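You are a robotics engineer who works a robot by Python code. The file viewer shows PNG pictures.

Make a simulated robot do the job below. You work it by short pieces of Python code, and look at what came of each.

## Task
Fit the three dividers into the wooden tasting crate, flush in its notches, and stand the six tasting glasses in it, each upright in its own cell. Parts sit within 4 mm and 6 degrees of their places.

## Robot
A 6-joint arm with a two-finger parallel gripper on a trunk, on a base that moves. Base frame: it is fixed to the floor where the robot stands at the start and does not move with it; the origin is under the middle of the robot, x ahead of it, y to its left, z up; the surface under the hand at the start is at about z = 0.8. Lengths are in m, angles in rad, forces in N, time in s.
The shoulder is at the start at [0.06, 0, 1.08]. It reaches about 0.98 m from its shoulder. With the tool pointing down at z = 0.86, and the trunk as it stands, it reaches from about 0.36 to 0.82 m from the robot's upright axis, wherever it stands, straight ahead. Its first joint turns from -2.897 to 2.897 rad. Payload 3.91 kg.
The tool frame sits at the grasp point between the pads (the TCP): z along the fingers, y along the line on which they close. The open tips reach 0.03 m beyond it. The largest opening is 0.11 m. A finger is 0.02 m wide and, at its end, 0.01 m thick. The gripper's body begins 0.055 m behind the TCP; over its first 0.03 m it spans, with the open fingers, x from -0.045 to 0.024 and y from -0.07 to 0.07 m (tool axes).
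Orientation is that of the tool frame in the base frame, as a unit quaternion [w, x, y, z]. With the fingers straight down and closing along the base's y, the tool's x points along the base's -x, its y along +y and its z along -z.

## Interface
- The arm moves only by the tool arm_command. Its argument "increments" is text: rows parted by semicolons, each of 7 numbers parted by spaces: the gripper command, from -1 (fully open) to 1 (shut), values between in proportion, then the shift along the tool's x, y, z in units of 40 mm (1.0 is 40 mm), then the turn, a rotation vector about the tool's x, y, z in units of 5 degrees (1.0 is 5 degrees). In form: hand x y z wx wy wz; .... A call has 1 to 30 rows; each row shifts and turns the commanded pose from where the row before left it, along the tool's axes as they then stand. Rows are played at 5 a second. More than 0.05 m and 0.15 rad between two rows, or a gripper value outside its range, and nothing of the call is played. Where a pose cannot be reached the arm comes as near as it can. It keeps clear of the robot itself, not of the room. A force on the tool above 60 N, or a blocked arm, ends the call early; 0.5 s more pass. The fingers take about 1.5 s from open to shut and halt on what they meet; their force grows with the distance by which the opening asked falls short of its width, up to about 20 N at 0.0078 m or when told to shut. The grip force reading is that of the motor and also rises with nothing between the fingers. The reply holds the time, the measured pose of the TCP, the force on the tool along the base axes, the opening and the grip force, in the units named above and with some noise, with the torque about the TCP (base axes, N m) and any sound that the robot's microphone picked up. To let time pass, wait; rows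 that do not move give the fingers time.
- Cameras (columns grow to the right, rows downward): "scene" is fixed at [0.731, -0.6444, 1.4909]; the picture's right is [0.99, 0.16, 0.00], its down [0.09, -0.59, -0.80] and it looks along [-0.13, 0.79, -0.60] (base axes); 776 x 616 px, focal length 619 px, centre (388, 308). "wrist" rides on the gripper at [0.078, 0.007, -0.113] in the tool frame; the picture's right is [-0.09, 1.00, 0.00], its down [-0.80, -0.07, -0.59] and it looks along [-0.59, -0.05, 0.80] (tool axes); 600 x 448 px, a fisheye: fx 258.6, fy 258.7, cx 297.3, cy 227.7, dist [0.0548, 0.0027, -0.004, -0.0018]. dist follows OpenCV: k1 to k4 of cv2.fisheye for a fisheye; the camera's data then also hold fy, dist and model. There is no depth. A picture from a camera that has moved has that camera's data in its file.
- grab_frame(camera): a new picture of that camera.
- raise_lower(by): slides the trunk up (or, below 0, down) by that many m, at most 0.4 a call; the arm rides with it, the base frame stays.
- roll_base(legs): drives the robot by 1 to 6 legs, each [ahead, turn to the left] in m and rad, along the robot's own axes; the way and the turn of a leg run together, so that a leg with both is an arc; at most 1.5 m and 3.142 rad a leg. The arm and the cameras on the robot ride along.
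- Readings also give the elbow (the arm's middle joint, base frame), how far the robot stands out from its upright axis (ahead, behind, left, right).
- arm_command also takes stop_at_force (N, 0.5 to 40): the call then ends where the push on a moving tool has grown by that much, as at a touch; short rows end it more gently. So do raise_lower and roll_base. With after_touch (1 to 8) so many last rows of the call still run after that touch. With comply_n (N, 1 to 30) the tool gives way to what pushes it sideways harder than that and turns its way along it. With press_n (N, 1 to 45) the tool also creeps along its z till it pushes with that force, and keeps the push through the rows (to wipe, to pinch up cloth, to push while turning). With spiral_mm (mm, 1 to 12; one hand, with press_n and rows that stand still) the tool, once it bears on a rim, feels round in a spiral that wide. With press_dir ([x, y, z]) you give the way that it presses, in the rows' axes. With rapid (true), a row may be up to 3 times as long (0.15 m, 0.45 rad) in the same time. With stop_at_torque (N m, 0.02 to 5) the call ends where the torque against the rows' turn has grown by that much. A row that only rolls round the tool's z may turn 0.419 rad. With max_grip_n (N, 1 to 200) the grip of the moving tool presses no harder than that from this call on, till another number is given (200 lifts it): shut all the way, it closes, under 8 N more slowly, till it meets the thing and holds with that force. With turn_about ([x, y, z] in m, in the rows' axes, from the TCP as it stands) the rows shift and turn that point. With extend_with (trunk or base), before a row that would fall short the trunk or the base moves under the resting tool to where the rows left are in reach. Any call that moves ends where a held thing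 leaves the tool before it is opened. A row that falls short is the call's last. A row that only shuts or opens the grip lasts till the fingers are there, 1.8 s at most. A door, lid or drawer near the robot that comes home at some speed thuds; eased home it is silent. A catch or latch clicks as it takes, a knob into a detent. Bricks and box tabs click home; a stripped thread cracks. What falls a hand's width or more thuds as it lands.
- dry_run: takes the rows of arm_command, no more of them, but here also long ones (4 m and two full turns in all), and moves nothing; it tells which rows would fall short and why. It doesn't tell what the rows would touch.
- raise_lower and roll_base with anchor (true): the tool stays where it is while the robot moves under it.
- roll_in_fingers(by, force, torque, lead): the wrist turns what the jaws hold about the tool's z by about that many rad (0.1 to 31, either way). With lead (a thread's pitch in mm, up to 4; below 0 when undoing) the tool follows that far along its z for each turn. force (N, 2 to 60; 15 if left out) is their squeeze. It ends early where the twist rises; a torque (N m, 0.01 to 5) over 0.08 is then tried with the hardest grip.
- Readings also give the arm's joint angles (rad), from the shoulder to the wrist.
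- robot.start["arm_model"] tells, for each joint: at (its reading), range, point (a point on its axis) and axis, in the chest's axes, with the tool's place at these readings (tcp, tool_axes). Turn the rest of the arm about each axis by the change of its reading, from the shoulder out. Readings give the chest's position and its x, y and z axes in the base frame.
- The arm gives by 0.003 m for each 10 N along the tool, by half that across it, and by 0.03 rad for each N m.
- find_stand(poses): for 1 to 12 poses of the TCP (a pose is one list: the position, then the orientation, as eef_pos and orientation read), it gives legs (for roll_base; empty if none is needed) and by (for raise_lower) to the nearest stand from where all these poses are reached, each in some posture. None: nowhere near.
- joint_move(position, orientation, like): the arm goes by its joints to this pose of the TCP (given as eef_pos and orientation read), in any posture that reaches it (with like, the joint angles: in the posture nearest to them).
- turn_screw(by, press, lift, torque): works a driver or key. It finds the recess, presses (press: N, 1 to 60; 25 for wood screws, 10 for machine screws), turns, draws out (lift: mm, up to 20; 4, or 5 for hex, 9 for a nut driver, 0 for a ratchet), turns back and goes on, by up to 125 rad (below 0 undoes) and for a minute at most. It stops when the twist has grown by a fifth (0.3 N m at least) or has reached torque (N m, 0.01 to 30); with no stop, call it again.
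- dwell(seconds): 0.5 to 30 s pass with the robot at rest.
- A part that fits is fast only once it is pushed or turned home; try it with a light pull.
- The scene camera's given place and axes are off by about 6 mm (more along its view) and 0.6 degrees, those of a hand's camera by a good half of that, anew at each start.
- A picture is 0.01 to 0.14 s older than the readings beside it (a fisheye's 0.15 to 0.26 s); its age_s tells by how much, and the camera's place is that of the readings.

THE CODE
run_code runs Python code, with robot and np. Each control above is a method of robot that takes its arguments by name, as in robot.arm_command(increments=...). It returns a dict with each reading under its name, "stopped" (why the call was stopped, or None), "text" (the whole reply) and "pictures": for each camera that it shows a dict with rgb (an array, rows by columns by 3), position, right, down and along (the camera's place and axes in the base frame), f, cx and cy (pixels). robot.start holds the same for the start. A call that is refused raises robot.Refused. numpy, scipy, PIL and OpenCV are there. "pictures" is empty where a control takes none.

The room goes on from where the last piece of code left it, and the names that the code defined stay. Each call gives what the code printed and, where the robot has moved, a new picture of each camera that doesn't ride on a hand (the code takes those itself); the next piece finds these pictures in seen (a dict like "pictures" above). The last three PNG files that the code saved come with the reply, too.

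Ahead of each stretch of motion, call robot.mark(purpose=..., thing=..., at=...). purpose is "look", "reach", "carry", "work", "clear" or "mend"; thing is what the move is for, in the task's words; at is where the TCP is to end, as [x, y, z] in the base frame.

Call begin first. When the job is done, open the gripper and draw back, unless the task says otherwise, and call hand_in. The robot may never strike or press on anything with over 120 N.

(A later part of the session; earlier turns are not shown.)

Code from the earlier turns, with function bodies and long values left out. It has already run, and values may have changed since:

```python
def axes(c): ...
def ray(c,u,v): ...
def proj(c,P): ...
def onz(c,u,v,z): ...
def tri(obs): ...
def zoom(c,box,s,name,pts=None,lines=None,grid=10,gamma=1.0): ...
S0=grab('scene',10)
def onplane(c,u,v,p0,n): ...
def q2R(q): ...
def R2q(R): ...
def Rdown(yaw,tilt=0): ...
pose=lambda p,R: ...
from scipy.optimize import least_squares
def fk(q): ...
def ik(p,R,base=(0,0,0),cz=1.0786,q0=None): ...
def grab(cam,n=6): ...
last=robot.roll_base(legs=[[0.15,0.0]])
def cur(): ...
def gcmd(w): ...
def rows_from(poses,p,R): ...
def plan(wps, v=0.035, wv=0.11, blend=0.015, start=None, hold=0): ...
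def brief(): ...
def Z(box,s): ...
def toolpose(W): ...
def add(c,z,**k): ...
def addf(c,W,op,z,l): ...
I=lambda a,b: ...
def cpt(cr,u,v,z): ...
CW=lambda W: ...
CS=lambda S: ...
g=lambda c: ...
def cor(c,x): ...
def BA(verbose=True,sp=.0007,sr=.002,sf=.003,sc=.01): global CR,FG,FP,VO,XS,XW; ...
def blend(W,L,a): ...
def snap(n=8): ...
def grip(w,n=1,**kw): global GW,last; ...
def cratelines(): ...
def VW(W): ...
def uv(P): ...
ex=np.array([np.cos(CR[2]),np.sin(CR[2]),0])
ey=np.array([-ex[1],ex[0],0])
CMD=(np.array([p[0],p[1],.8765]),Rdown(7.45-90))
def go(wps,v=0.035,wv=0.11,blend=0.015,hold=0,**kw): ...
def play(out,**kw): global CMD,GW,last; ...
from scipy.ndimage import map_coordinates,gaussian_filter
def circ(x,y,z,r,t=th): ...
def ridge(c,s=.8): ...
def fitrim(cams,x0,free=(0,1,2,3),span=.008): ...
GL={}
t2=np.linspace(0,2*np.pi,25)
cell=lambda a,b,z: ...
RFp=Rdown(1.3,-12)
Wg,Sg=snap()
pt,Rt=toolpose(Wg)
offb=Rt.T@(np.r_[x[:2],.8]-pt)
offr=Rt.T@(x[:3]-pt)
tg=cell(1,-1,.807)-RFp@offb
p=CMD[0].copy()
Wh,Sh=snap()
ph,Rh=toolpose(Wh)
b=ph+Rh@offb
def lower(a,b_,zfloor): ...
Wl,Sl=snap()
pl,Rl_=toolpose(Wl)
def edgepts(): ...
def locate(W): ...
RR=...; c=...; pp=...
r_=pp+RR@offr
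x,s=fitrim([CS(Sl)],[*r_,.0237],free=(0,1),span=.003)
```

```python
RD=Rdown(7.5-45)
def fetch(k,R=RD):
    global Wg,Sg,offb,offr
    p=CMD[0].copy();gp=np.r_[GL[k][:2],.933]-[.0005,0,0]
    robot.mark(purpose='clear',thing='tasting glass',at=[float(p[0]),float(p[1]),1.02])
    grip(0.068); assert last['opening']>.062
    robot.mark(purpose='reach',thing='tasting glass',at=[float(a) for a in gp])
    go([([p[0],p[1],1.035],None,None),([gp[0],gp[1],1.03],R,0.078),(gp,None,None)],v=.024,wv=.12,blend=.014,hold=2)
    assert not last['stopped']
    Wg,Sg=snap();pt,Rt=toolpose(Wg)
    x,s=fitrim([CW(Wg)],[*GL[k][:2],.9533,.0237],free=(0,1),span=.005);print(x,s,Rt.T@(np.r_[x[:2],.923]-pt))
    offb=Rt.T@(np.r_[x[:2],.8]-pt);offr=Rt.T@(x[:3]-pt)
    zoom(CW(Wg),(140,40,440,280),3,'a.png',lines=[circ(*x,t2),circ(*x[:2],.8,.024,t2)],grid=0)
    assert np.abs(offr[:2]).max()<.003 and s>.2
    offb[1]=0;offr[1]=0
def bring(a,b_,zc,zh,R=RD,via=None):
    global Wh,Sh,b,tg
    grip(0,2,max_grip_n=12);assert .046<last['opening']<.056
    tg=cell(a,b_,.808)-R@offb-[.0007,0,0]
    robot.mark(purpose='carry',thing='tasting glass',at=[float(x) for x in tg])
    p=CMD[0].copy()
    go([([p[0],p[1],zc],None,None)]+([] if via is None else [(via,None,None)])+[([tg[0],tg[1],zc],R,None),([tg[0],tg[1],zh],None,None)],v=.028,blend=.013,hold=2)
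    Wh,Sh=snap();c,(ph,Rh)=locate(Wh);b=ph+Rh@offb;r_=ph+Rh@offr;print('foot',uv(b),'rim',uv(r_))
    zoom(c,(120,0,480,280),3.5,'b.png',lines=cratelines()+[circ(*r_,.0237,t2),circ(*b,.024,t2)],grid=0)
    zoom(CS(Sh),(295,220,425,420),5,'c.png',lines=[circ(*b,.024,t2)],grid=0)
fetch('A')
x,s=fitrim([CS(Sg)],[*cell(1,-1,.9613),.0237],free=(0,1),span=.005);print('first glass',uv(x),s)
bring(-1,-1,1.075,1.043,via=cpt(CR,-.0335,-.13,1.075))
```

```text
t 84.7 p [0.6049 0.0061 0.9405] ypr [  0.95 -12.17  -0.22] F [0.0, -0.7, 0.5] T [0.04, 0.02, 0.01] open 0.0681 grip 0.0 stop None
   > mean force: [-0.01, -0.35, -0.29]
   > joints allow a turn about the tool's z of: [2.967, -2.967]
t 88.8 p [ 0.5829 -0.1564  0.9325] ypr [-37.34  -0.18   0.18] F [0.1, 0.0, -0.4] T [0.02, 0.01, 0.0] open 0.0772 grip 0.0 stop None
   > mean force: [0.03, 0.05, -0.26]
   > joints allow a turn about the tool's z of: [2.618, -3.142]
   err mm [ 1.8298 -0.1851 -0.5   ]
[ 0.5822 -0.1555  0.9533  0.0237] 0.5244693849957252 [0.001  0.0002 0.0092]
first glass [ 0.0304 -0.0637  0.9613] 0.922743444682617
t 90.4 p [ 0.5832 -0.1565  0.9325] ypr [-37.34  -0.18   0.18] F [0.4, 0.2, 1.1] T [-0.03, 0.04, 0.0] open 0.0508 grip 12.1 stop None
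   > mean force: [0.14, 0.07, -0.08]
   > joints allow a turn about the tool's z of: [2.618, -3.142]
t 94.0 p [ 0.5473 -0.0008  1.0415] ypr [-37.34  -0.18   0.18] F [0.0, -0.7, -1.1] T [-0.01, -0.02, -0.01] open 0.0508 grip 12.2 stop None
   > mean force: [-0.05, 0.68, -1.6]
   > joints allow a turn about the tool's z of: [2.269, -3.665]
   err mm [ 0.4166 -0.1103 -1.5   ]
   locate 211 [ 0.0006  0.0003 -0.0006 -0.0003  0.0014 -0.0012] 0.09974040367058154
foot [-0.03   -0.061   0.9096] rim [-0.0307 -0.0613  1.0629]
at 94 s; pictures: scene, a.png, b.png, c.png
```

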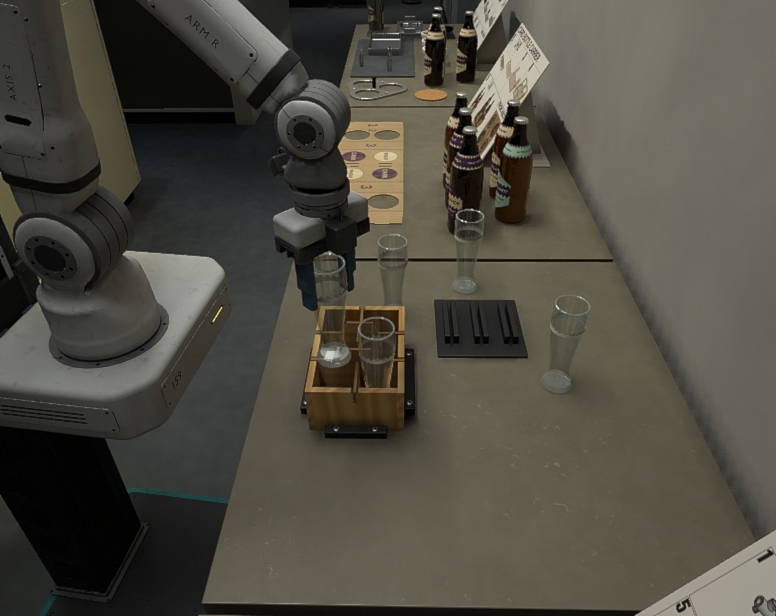

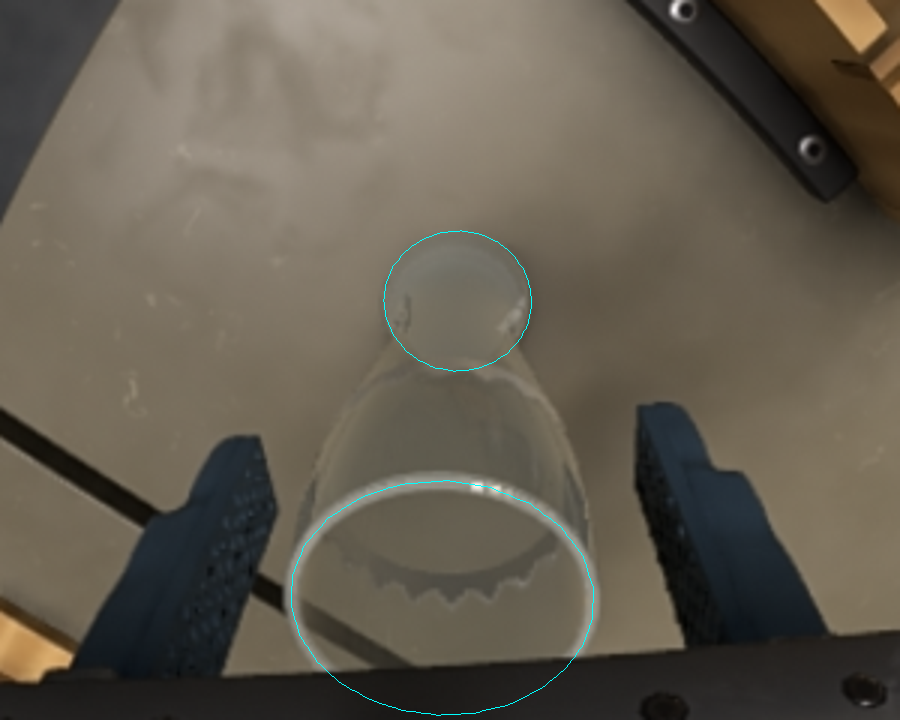

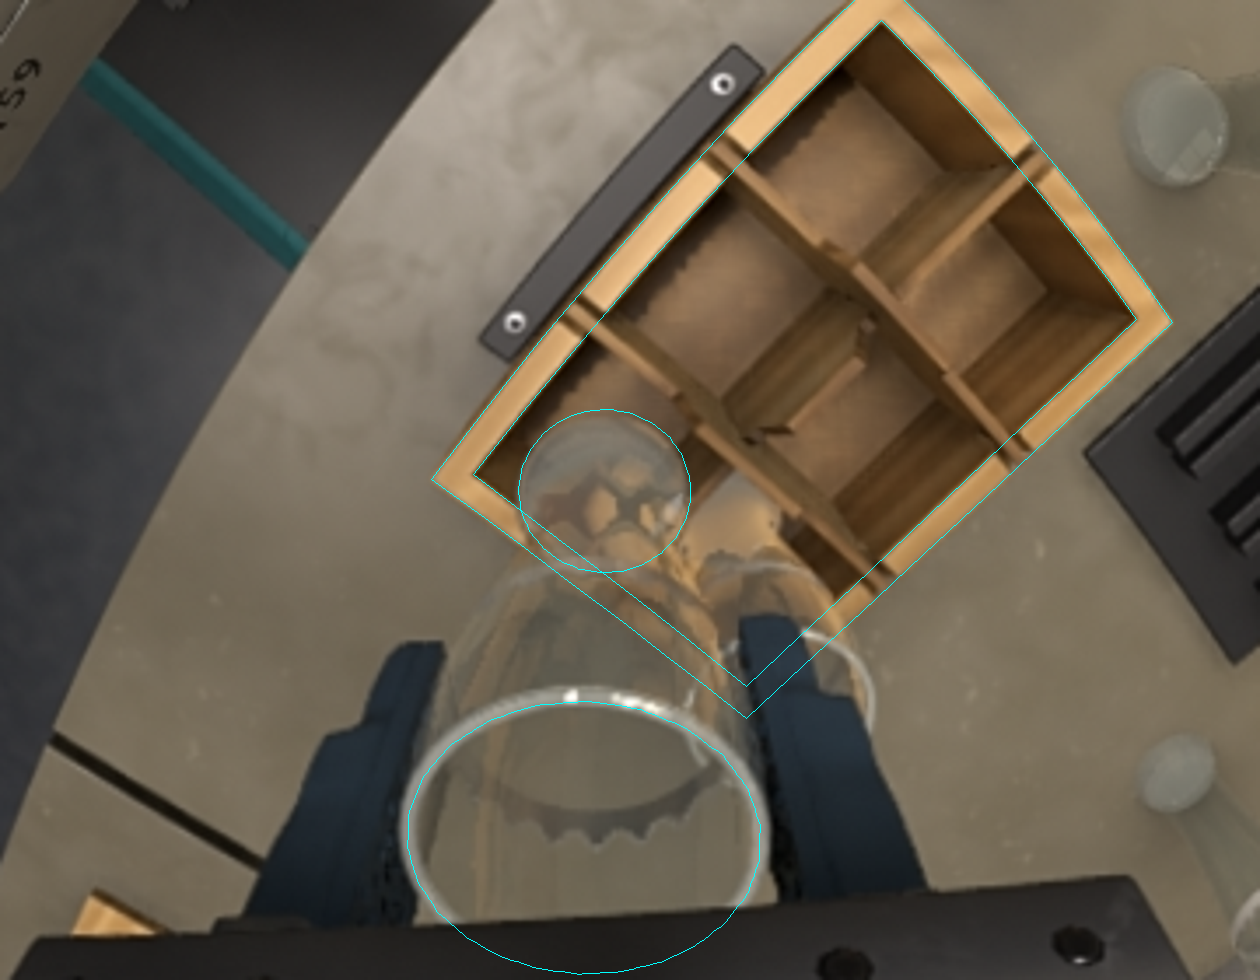

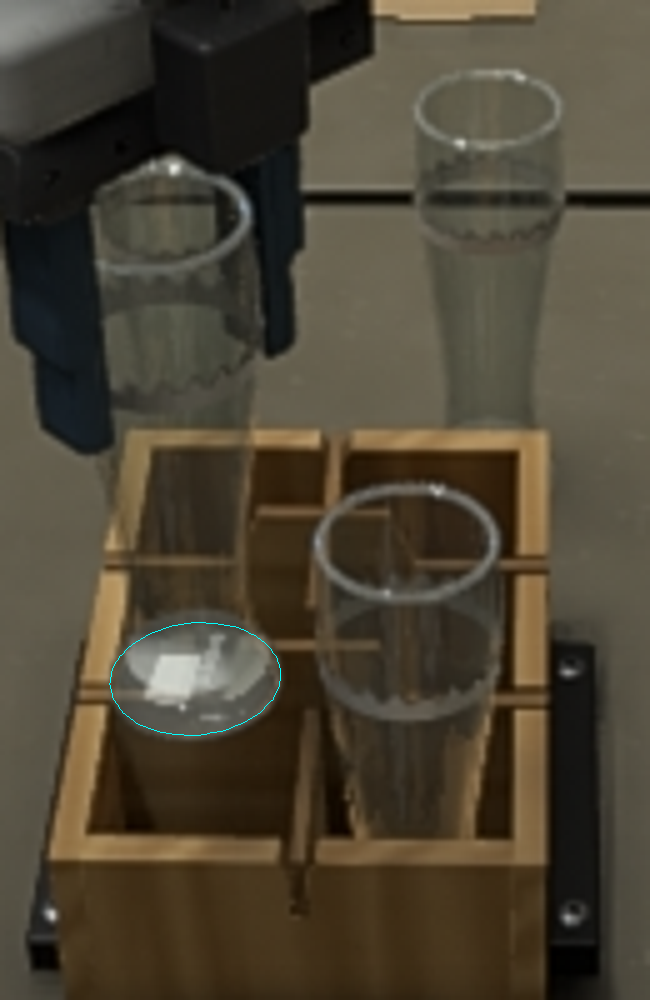

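```python
def lower(a,b_,k=.6):
    global Wl,Sl
    d=cell(a,b_,0)-b;d[2]=0;assert np.linalg.norm(d)<.004
    p=CMD[0]+d*k;zt=.808+offb[2]-.004
    go([(p+[0,0,-.008],None,None),([p[0],p[1],zt],None,None)],v=.005,blend=.002,hold=2,stop_at_force=4)
    Wl,Sl=snap();c,(pp,RR)=locate(Wl);f=pp+RR@offb;r_=pp+RR@offr;print('foot',uv(f),'rim',uv(r_))
    x,s=fitrim([c],[*r_[:2],.9613,.0237],free=(0,1),span=.003);print('rim wrist',uv(x),s)
    x,s=fitrim([CS(Sl)],[*r_[:2],.9613,.0237],free=(0,1),span=.003);print('rim scene',uv(x),s)
    zoom(c,(120,0,480,280),3,'a.png',lines=[circ(*f,.024,t2)],grid=0)
    zoom(CS(Sl),(295,220,425,420),5,'b.png',grid=0)
lower(-1,-1)
```

```text
t 99.2 p [ 0.549  -0.0004  0.9411] ypr [-37.34  -0.18   0.18] F [1.0, -0.3, -1.3] T [-0.01, 0.01, 0.0] open 0.0508 grip 12.3 stop stopped in row 24: the force on the tool changed by as much as was asked; the commanded pose now lies on the row's line, as far along as the tool got
   > joints allow a turn about the tool's z of: [2.269, -3.665]
   > stopped in row 24: the force on the tool changed by as much as was asked; the commanded pose now lies on the row's line, as far along as the tool got
   err mm [2.5434 0.8434 0.    ]
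   locate 186 [-0.0012  0.     -0.0008 -0.0004 -0.0004 -0.0018] 0.10453778245265455
foot [-0.0303 -0.0621  0.8092] rim [-0.0306 -0.0622  0.9625]
rim wrist [-0.0304 -0.0623  0.9613] 0.585093157501806
rim scene [-0.031  -0.0615  0.9613] 0.3699855905291578
at 99 s; pictures: scene, a.png, b.png
```

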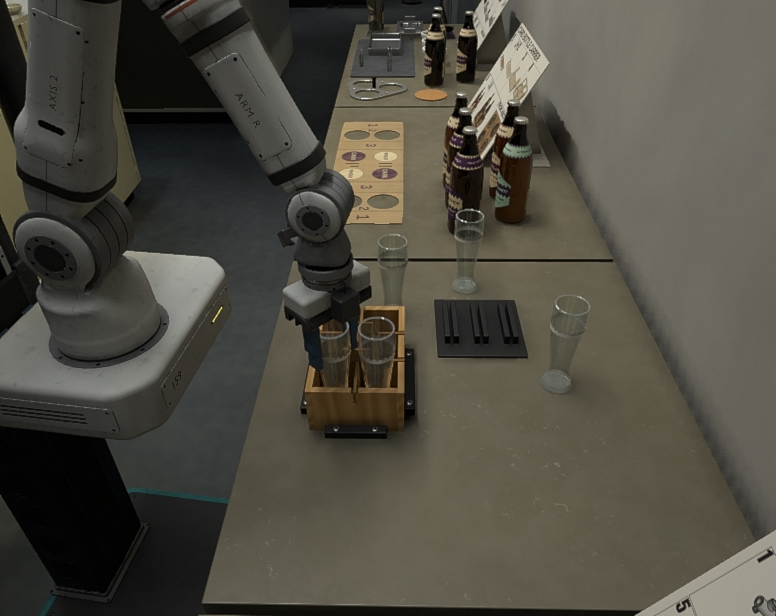

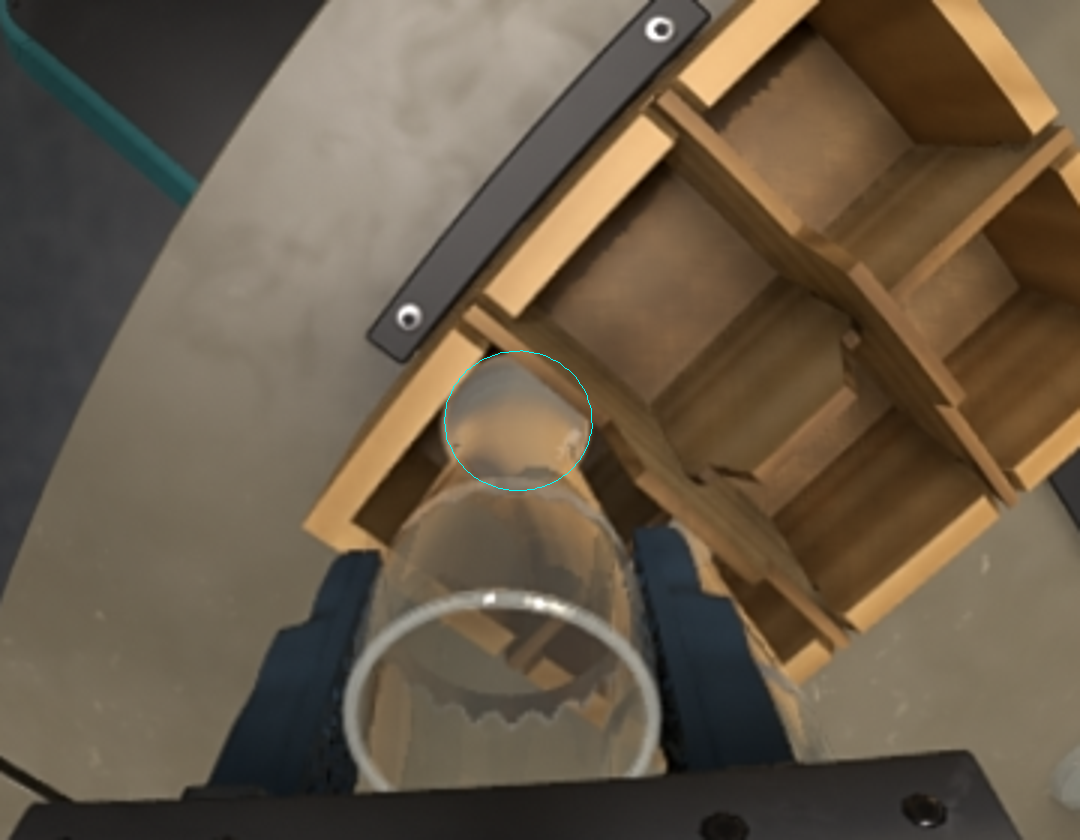

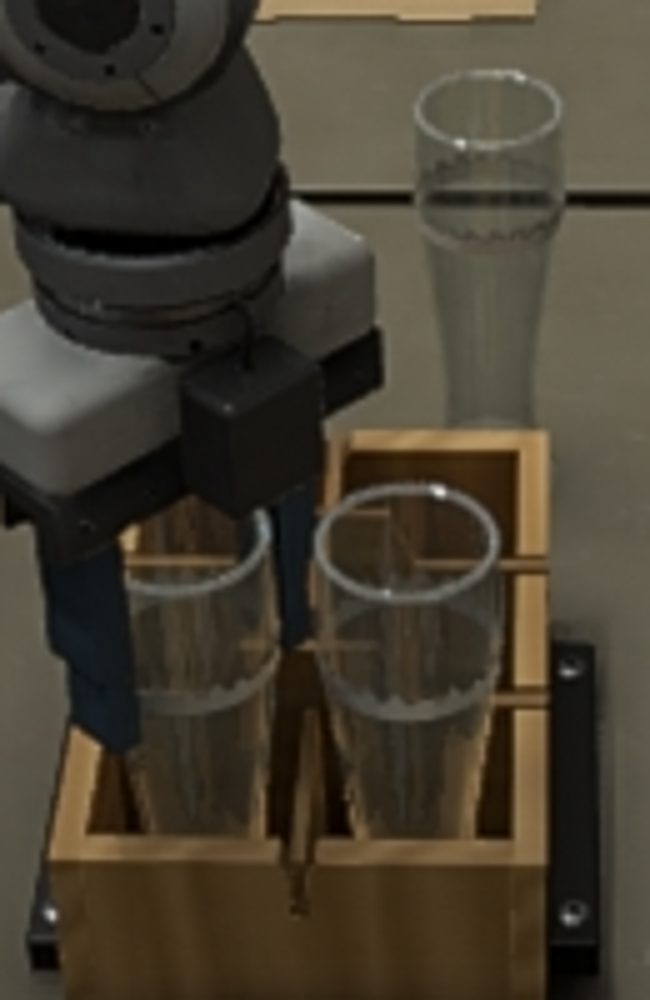

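```python
def check(S,cells):
    for a,b_ in cells:
        x,s=fitrim([CS(S)],[*cell(a,b_,.9613),.0237],free=(0,1),span=.005);print((a,b_),((uv(x)-[a*.0308,b_*.0618,0])[:2]*1000).round(1),round(s,2))
fetch('E');check(Sg,[(1,-1),(-1,-1)])
bring(1,0,1.115,1.045)
```

```text
t 100.0 p [ 0.5491 -0.0004  0.9409] ypr [-37.34  -0.18   0.18] F [0.2, 0.0, 0.1] T [-0.01, -0.03, 0.0] open 0.0679 grip 0.0 stop None
   > mean force: [0.15, -0.11, -0.39]
   > joints allow a turn about the tool's z of: [2.269, -3.665]
t 105.5 p [0.875  0.1082 0.9334] ypr [-37.34  -0.07  -0.22] F [-0.5, 0.1, -0.5] T [-0.01, 0.02, 0.01] open 0.077 grip 0.0 stop None
   > mean force: [0.0, -0.06, 0.31]
   > joints allow a turn about the tool's z of: [2.094, -3.84]
   err mm [0.3676 0.0226 0.4   ]
[0.8757 0.1091 0.9533 0.0237] 0.498845682212586 [-0.0002  0.0003  0.0102]
(1, -1) [-0.4 -1.9] 0.93
(-1, -1) [ 0.4 -1.7] 0.81
t 107.3 p [0.8774 0.1081 0.9336] ypr [-37.34  -0.15  -0.07] F [-0.5, -0.1, 1.6] T [-0.03, 0.0, 0.01] open 0.0512 grip 11.9 stop None
   > mean force: [-0.07, -0.12, 0.29]
   > joints allow a turn about the tool's z of: [2.094, -3.84]
t 112.2 p [0.5989 0.0712 1.0437] ypr [-37.34  -0.15  -0.07] F [0.1, -0.6, -1.2] T [0.01, -0.02, 0.0] open 0.0512 grip 11.8 stop None
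   > mean force: [0.34, -0.47, -2.1]
   > joints allow a turn about the tool's z of: [2.094, -3.84]
   err mm [ 0.1254  1.7221 -1.3   ]
   locate 228 [-0.0001  0.0002 -0.0001  0.0003  0.0007 -0.0003] 0.1042082424159683
foot [0.0303 0.0014 0.9108] rim [0.0304 0.0016 1.0641]
at 112 s; pictures: scene, a.png, b.png, c.png
```

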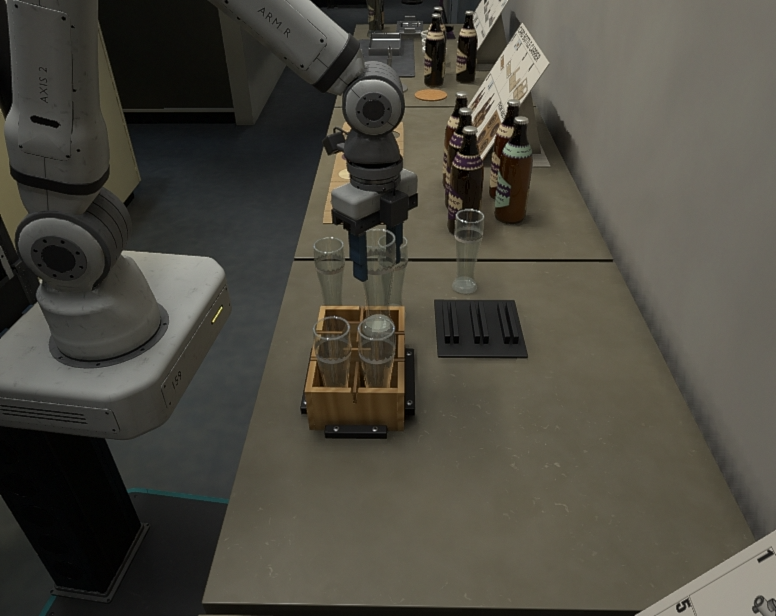

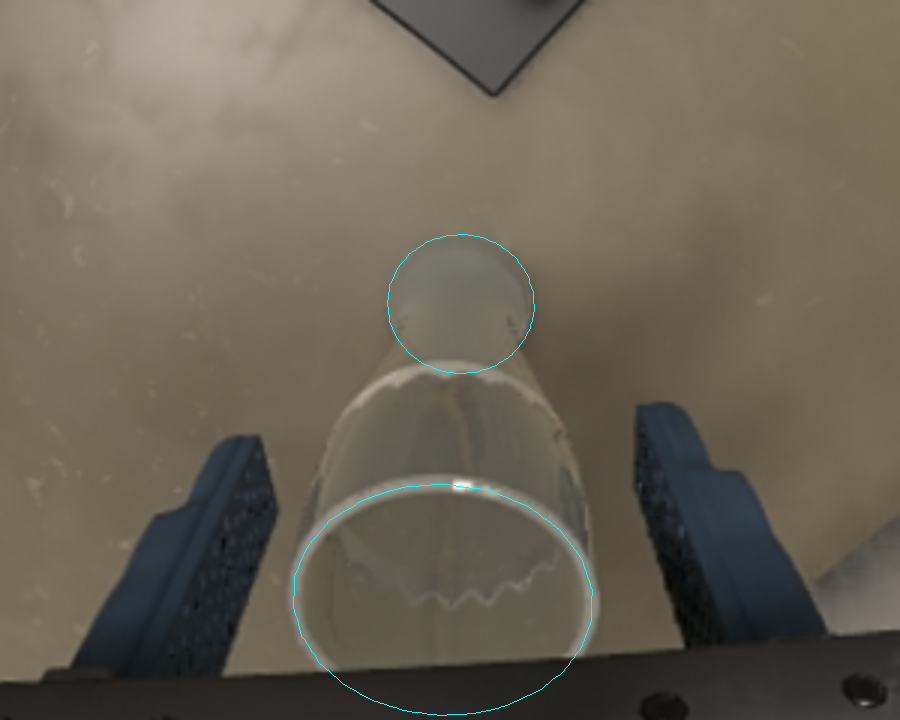

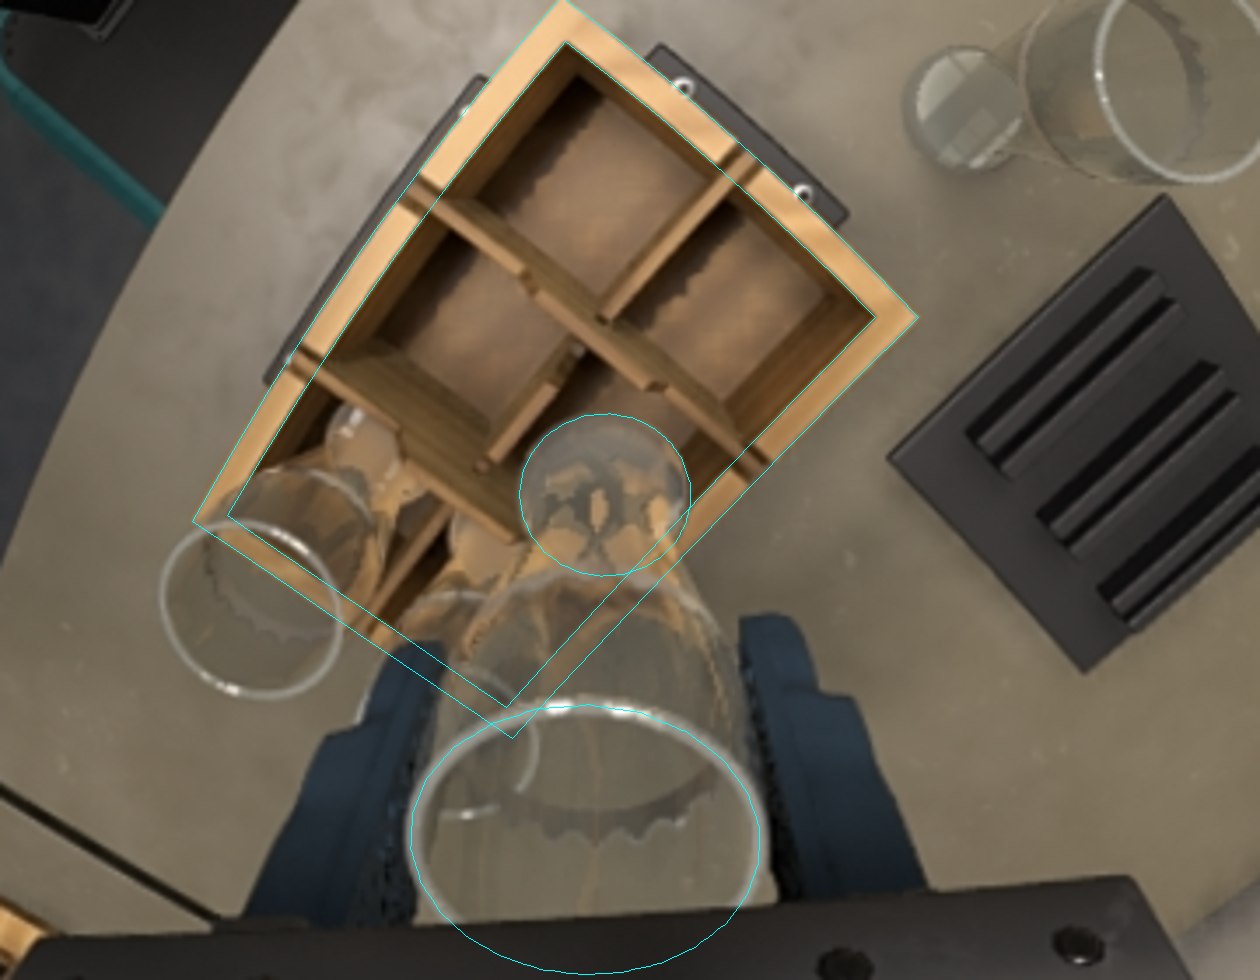

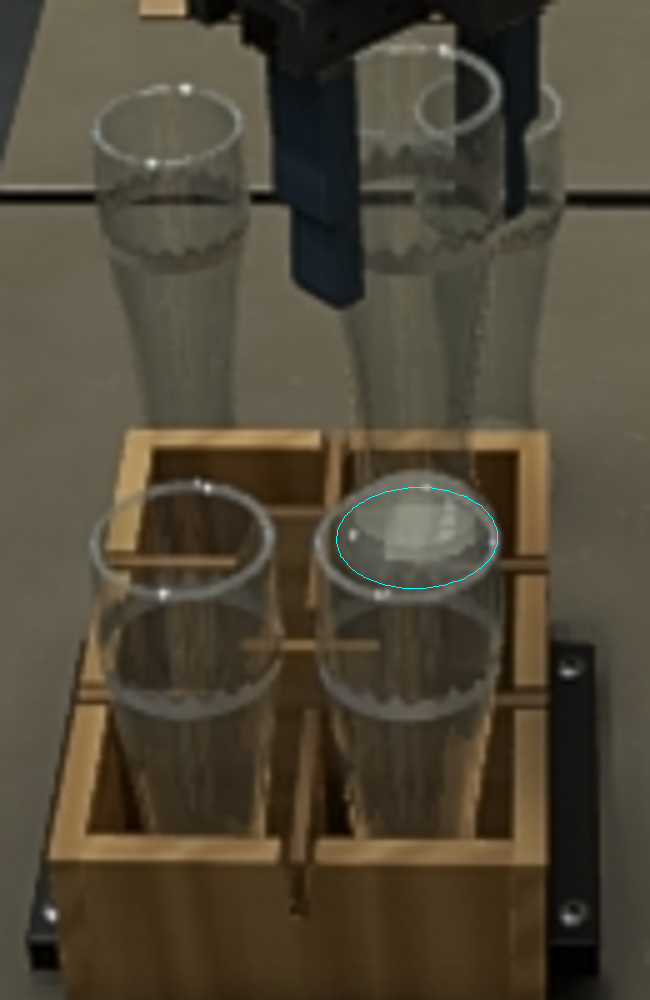

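```python
c,_=locate(Wh);x,s=fitrim([c,CS(Sg)],[*cell(-1,-1,.9613),.0237],span=.003);print('second glass, both cameras',uv(x),x[3],s)
lower(1,0,k=.3)
```

```text
locate 228 [-0.0001  0.0002 -0.0001  0.0003  0.0007 -0.0003] 0.1042082424159683
second glass, both cameras [-0.0299 -0.0632  0.961 ] 0.023699283872269206 1.629719077351392
t 117.4 p [0.6002 0.0695 0.9421] ypr [-37.34  -0.15  -0.07] F [0.7, 0.3, -2.7] T [0.01, 0.04, 0.05] open 0.0512 grip 11.8 stop stopped in row 24: the force on the tool changed by as much as was asked; the commanded pose now lies on the row's line, as far along as the tool got
   > joints allow a turn about the tool's z of: [2.094, -3.84]
   > stopped in row 24: the force on the tool changed by as much as was asked; the commanded pose now lies on the row's line, as far along as the tool got
   err mm [1.2312 0.4084 0.    ]
   locate 210 [ 0.0001 -0.0005 -0.0002  0.002   0.0009  0.0003] 0.2940433863324082
foot [0.0307 0.0007 0.8086] rim [0.0307 0.0007 0.9619]
rim wrist [0.0312 0.0003 0.9613] 0.5580633894393241
rim scene [ 0.0305 -0.0003  0.9613] 0.39669804753232485
at 117 s; pictures: scene, a.png, b.png
```

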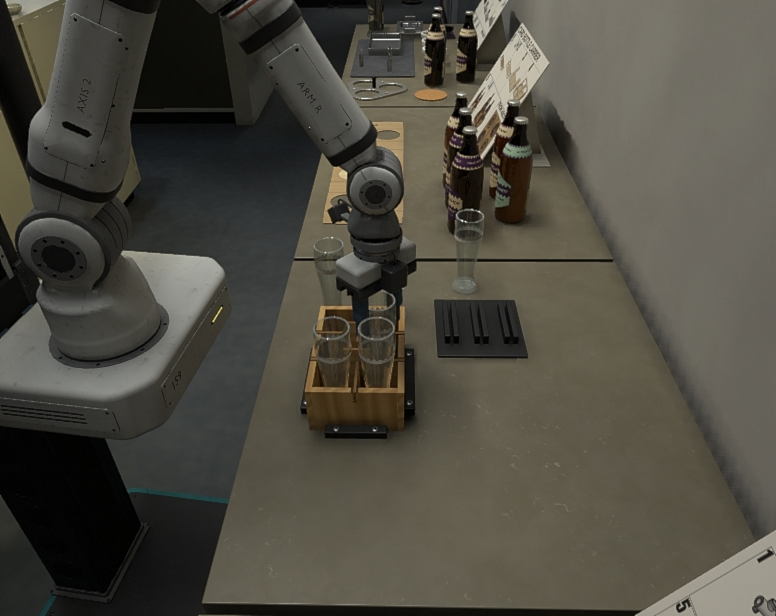

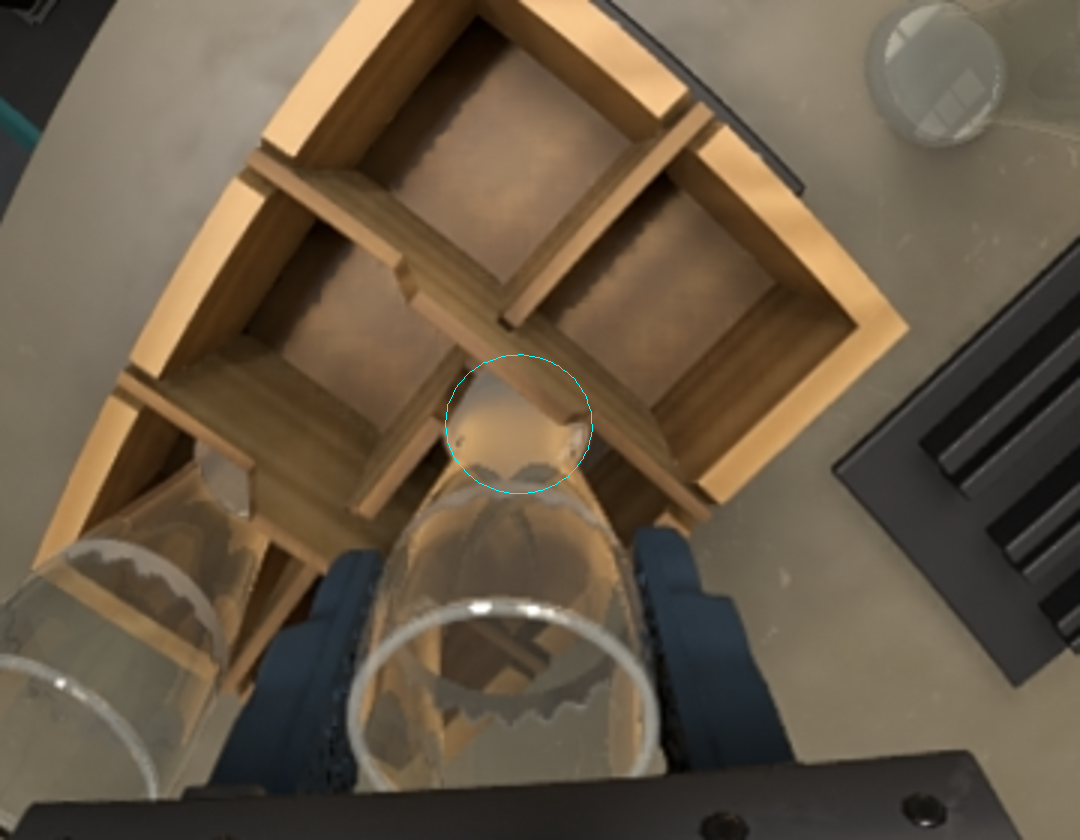

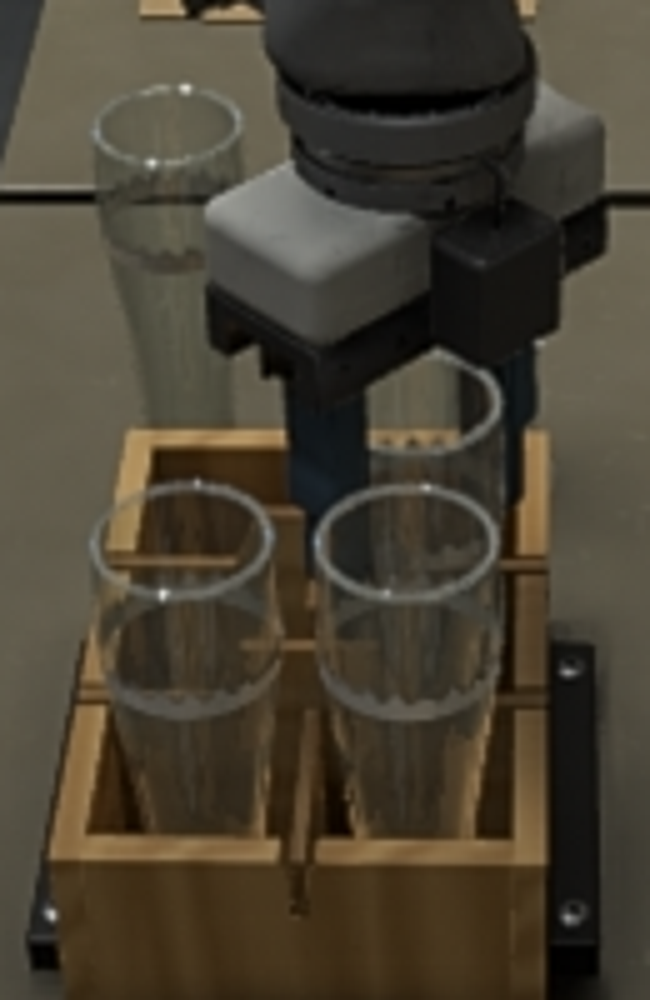

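```python
print('nearest bottle foot',onz(CS(S0),465,237,.8))
fetch('B');check(Sg,[(1,-1),(-1,-1),(1,0)])
bring(-1,0,1.115,1.045)
```

```text
nearest bottle foot [0.7108 0.5416 0.8   ]
t 118.2 p [0.6005 0.0695 0.9418] ypr [-37.34  -0.15  -0.07] F [-0.5, -0.1, 0.3] T [0.02, -0.03, -0.02] open 0.068 grip 0.1 stop None
   > mean force: [-0.13, -0.12, -0.21]
   > joints allow a turn about the tool's z of: [2.094, -3.84]
t 122.5 p [0.4911 0.2241 0.9317] ypr [-37.56  -0.07  -0.22] F [0.3, -0.2, -0.1] T [0.02, 0.01, 0.02] open 0.0779 grip 0.0 stop None
   > mean force: [0.26, -0.47, -0.04]
   > joints allow a turn about the tool's z of: [1.571, -4.363]
   err mm [ 0.7926  1.0085 -1.3   ]
[0.4909 0.2231 0.9533 0.0237] 0.542794544175046 [-0.001  -0.0011  0.0084]
(1, -1) [-0.4 -1.9] 0.9
(-1, -1) [ 0.4 -1.7] 0.85
(1, 0) [-1.3  0.3] 0.73
t 124.3 p [0.4915 0.2243 0.9315] ypr [-37.56   0.03  -0.25] F [-0.5, -0.7, 0.4] T [0.02, 0.02, -0.01] open 0.0518 grip 12.3 stop None
   > mean force: [-0.1, -0.13, 0.02]
   > joints allow a turn about the tool's z of: [1.571, -4.363]
t 128.4 p [0.5395 0.0628 1.0456] ypr [-37.56  -0.07  -0.22] F [-0.9, 0.8, -1.2] T [0.0, -0.01, 0.0] open 0.0518 grip 12.4 stop None
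   > mean force: [-0.11, 0.23, -1.39]
   > joints allow a turn about the tool's z of: [2.094, -3.84]
   err mm [2.4842 0.8166 0.6   ]
   locate 169 [-0.0002 -0.0005 -0.      0.0005  0.0004 -0.0018] 0.09969679808845273
foot [-0.0299  0.0006  0.9137] rim [-0.0295  0.001   1.067 ]
at 128 s; pictures: scene, a.png, b.png, c.png
```

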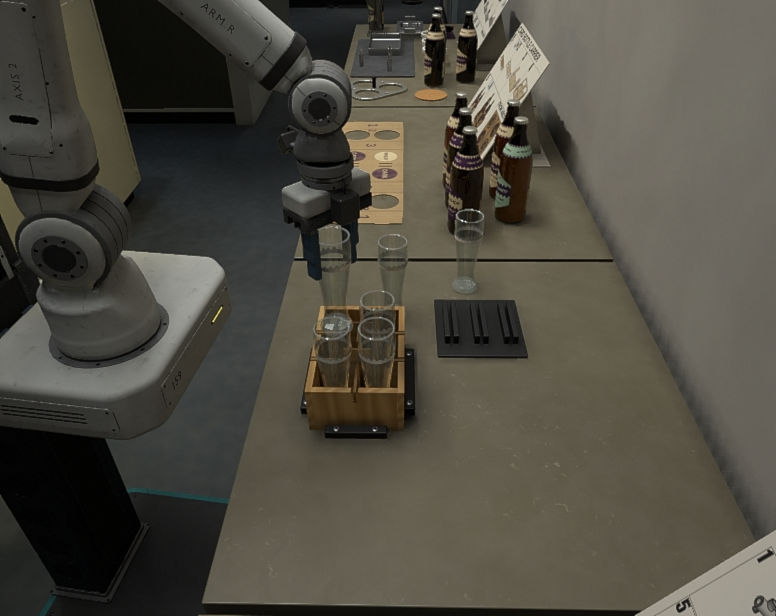

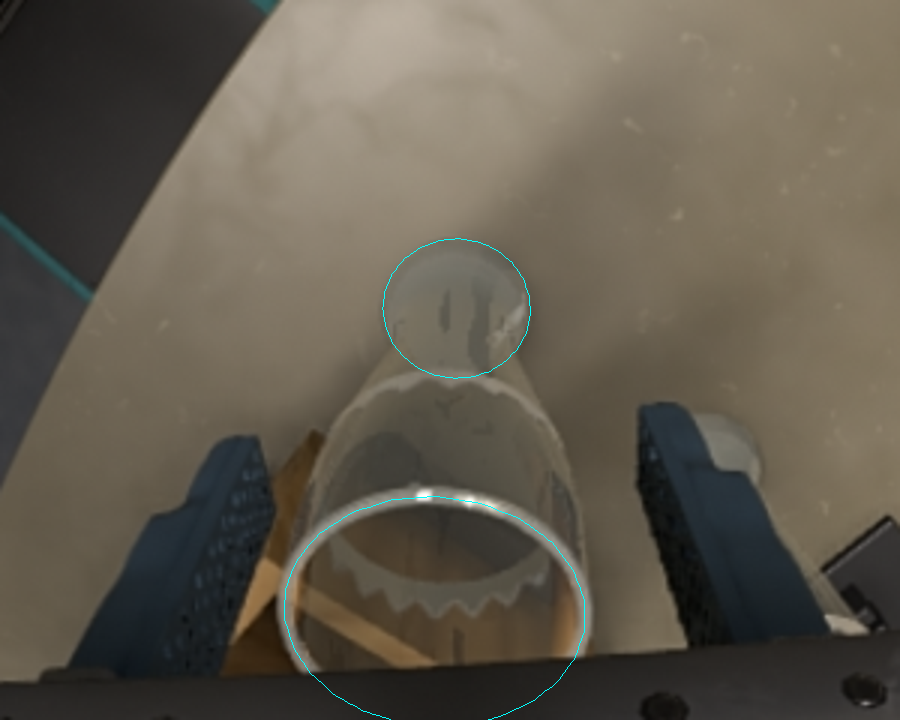

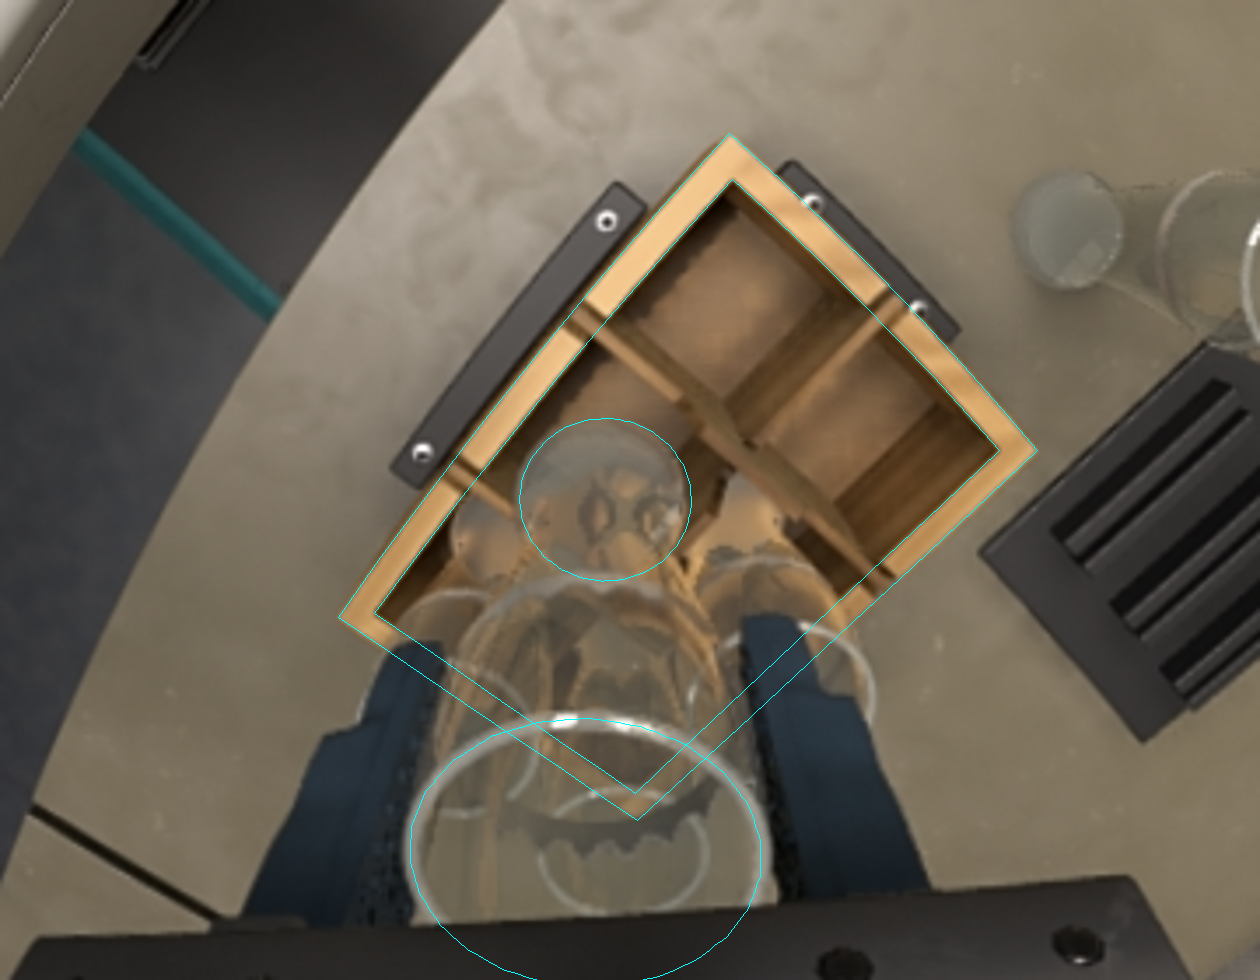

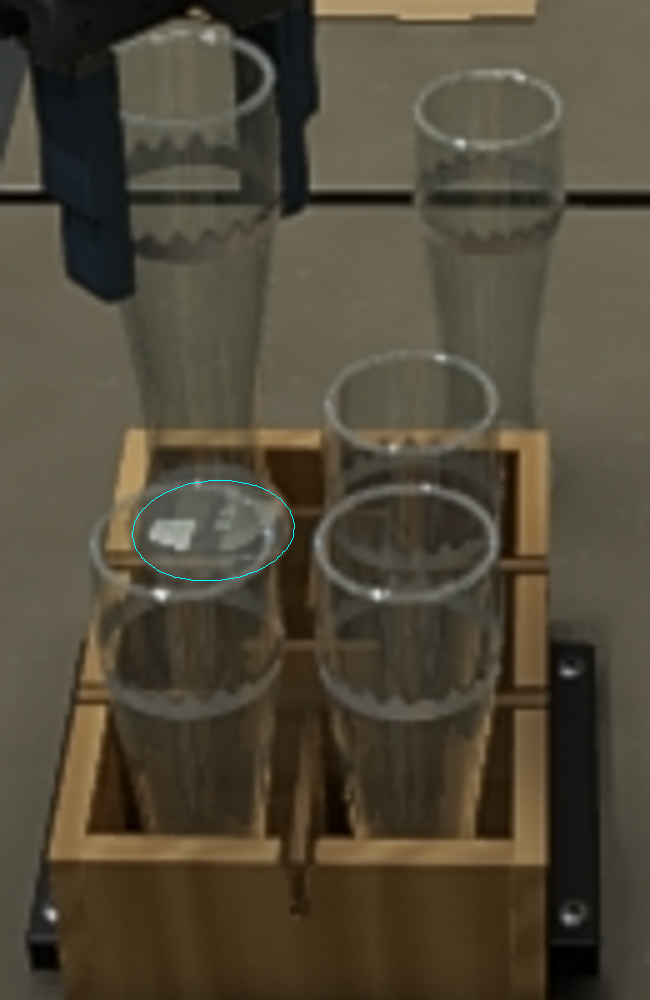

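```python
lower(-1,0,k=.4)
```

```text
t 133.9 p [0.537  0.0612 0.9398] ypr [-37.56   0.03  -0.25] F [-0.3, -0.2, -1.7] T [-0.02, 0.02, -0.01] open 0.0518 grip 12.7 stop stopped in row 25: the force on the tool changed by as much as was asked; the commanded pose now lies on the row's line, as far along as the tool got
   > joints allow a turn about the tool's z of: [2.094, -3.84]
   > stopped in row 25: the force on the tool changed by as much as was asked; the commanded pose now lies on the row's line, as far along as the tool got
   err mm [ 0.31   -0.5037  0.    ]
   locate 168 [ 0.0004  0.     -0.0005  0.0004  0.0019 -0.0004] 0.198887722169577
foot [-0.0308  0.      0.8085] rim [-0.0305  0.0003  0.9618]
rim wrist [-0.03   -0.0001  0.9613] 0.5379258663924603
rim scene [-0.0306  0.0013  0.9613] 0.21848692215953455
at 134 s; pictures: scene, a.png, b.png
```

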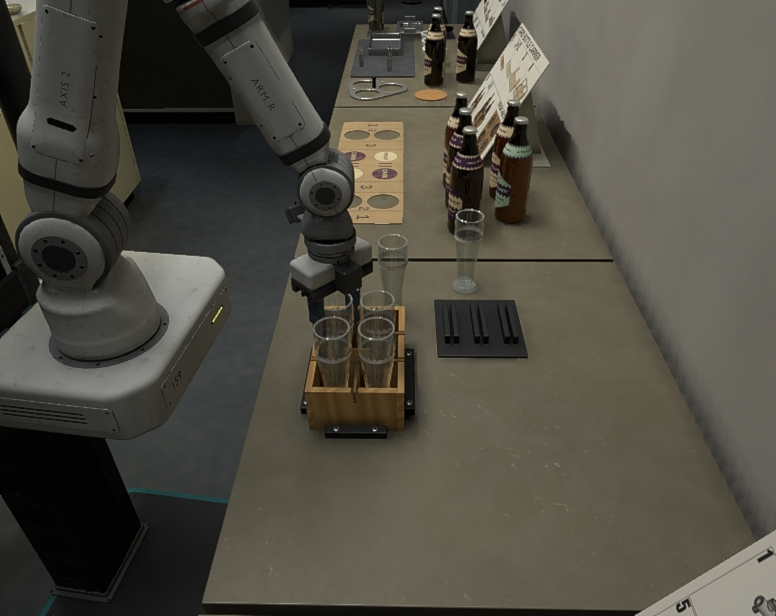

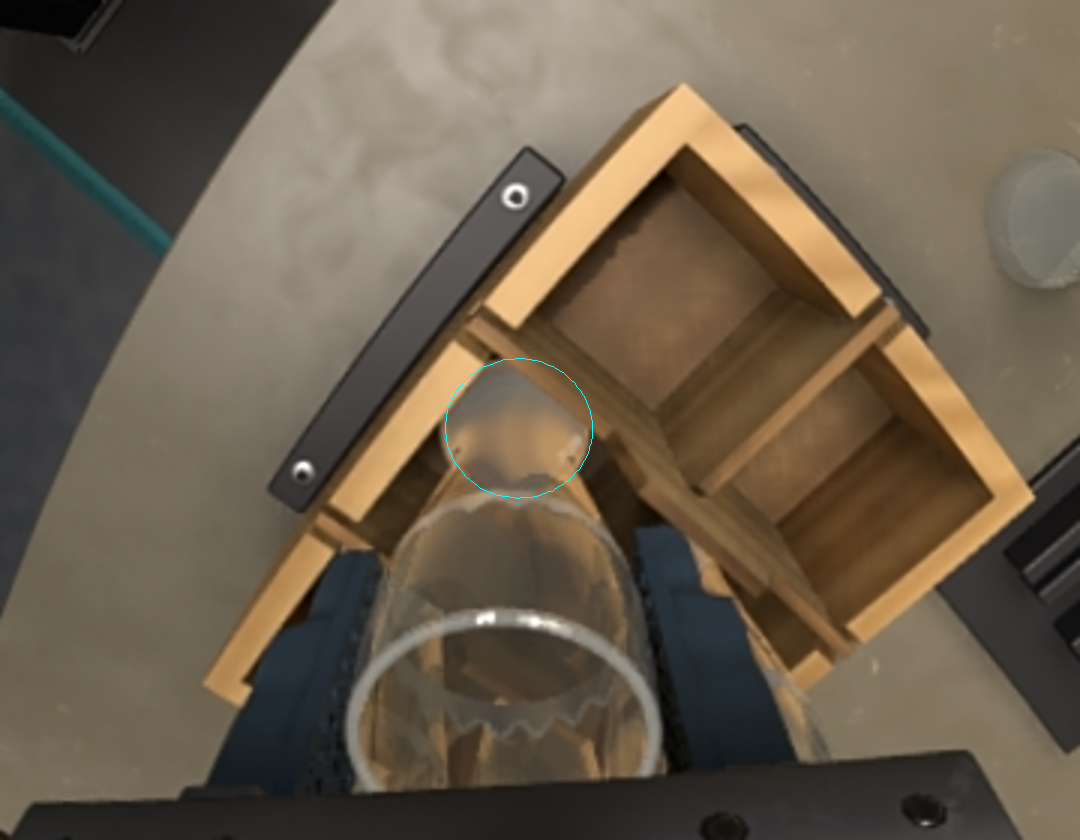

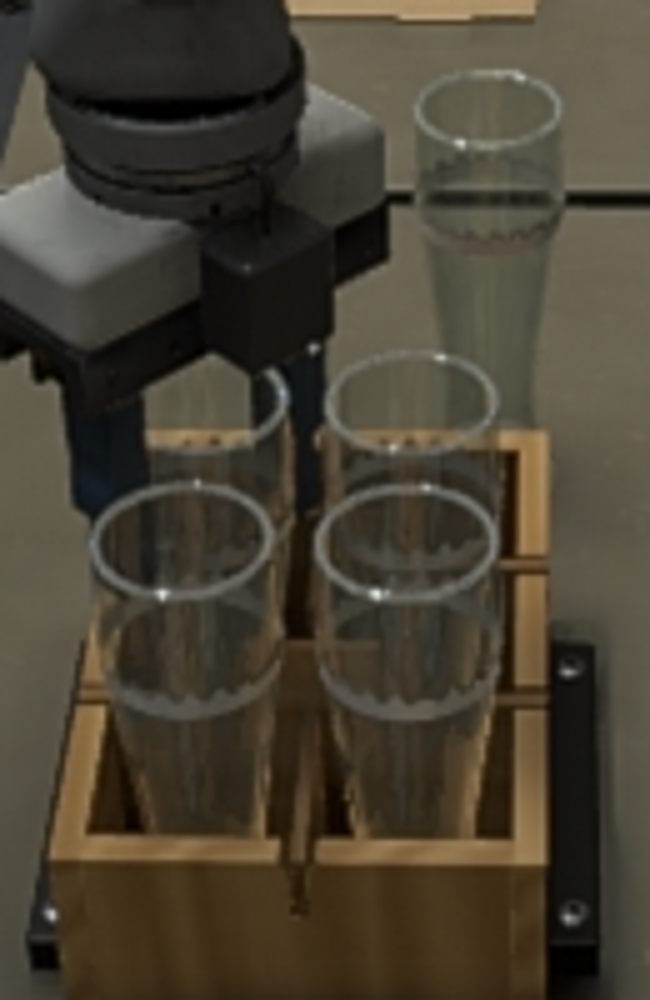

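```python
fetch('C');check(Sg,[(1,-1),(-1,-1),(1,0),(-1,0)])
bring(-1,1,1.115,1.045)
```

```text
t 134.7 p [0.5372 0.0613 0.9397] ypr [-37.56   0.03  -0.25] F [0.1, -0.1, -0.5] T [-0.01, -0.01, 0.03] open 0.0682 grip 0.1 stop None
   > mean force: [-0.1, 0.08, -0.38]
   > joints allow a turn about the tool's z of: [2.094, -3.84]
t 139.0 p [0.5943 0.2476 0.9327] ypr [-37.56   0.03  -0.25] F [0.0, -0.7, -0.1] T [0.01, 0.0, -0.02] open 0.0775 grip 0.0 stop None
   > mean force: [0.03, -0.3, -0.01]
   > joints allow a turn about the tool's z of: [1.745, -4.189]
   err mm [ 0.369   0.0911 -0.3   ]
[0.5949 0.2478 0.9533 0.0237] 0.5673095778785252 [-0.0003 -0.0004  0.0094]
(1, -1) [-0.4 -1.9] 0.9
(-1, -1) [ 0.4 -1.8] 0.81
(1, 0) [-1.3  0.3] 0.7
(-1, 0) [-0.9 -0.9] 0.59
t 140.9 p [0.5947 0.2479 0.9331] ypr [-37.56  -0.04  -0.11] F [-0.1, 0.7, 0.2] T [0.03, -0.05, -0.01] open 0.0511 grip 12.2 stop None
   > mean force: [-0.16, -0.1, 0.34]
   > joints allow a turn about the tool's z of: [1.745, -4.189]
t 144.8 p [0.5301 0.1247 1.0447] ypr [-37.56  -0.04  -0.11] F [0.4, 0.2, -0.8] T [-0.02, 0.05, -0.04] open 0.0511 grip 12.1 stop None
   > mean force: [-0.3, -0.21, -2.11]
   > joints allow a turn about the tool's z of: [1.92, -4.014]
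   err mm [ 0.6921  1.7775 -0.3   ]
   locate 71 [ 0.0008  0.0002 -0.0003 -0.0003  0.0009 -0.0004] 0.11601469456482122
foot [-0.0301  0.0641  0.9124] rim [-0.0301  0.0643  1.0657]
at 145 s; pictures: scene, a.png, b.png, c.png
```

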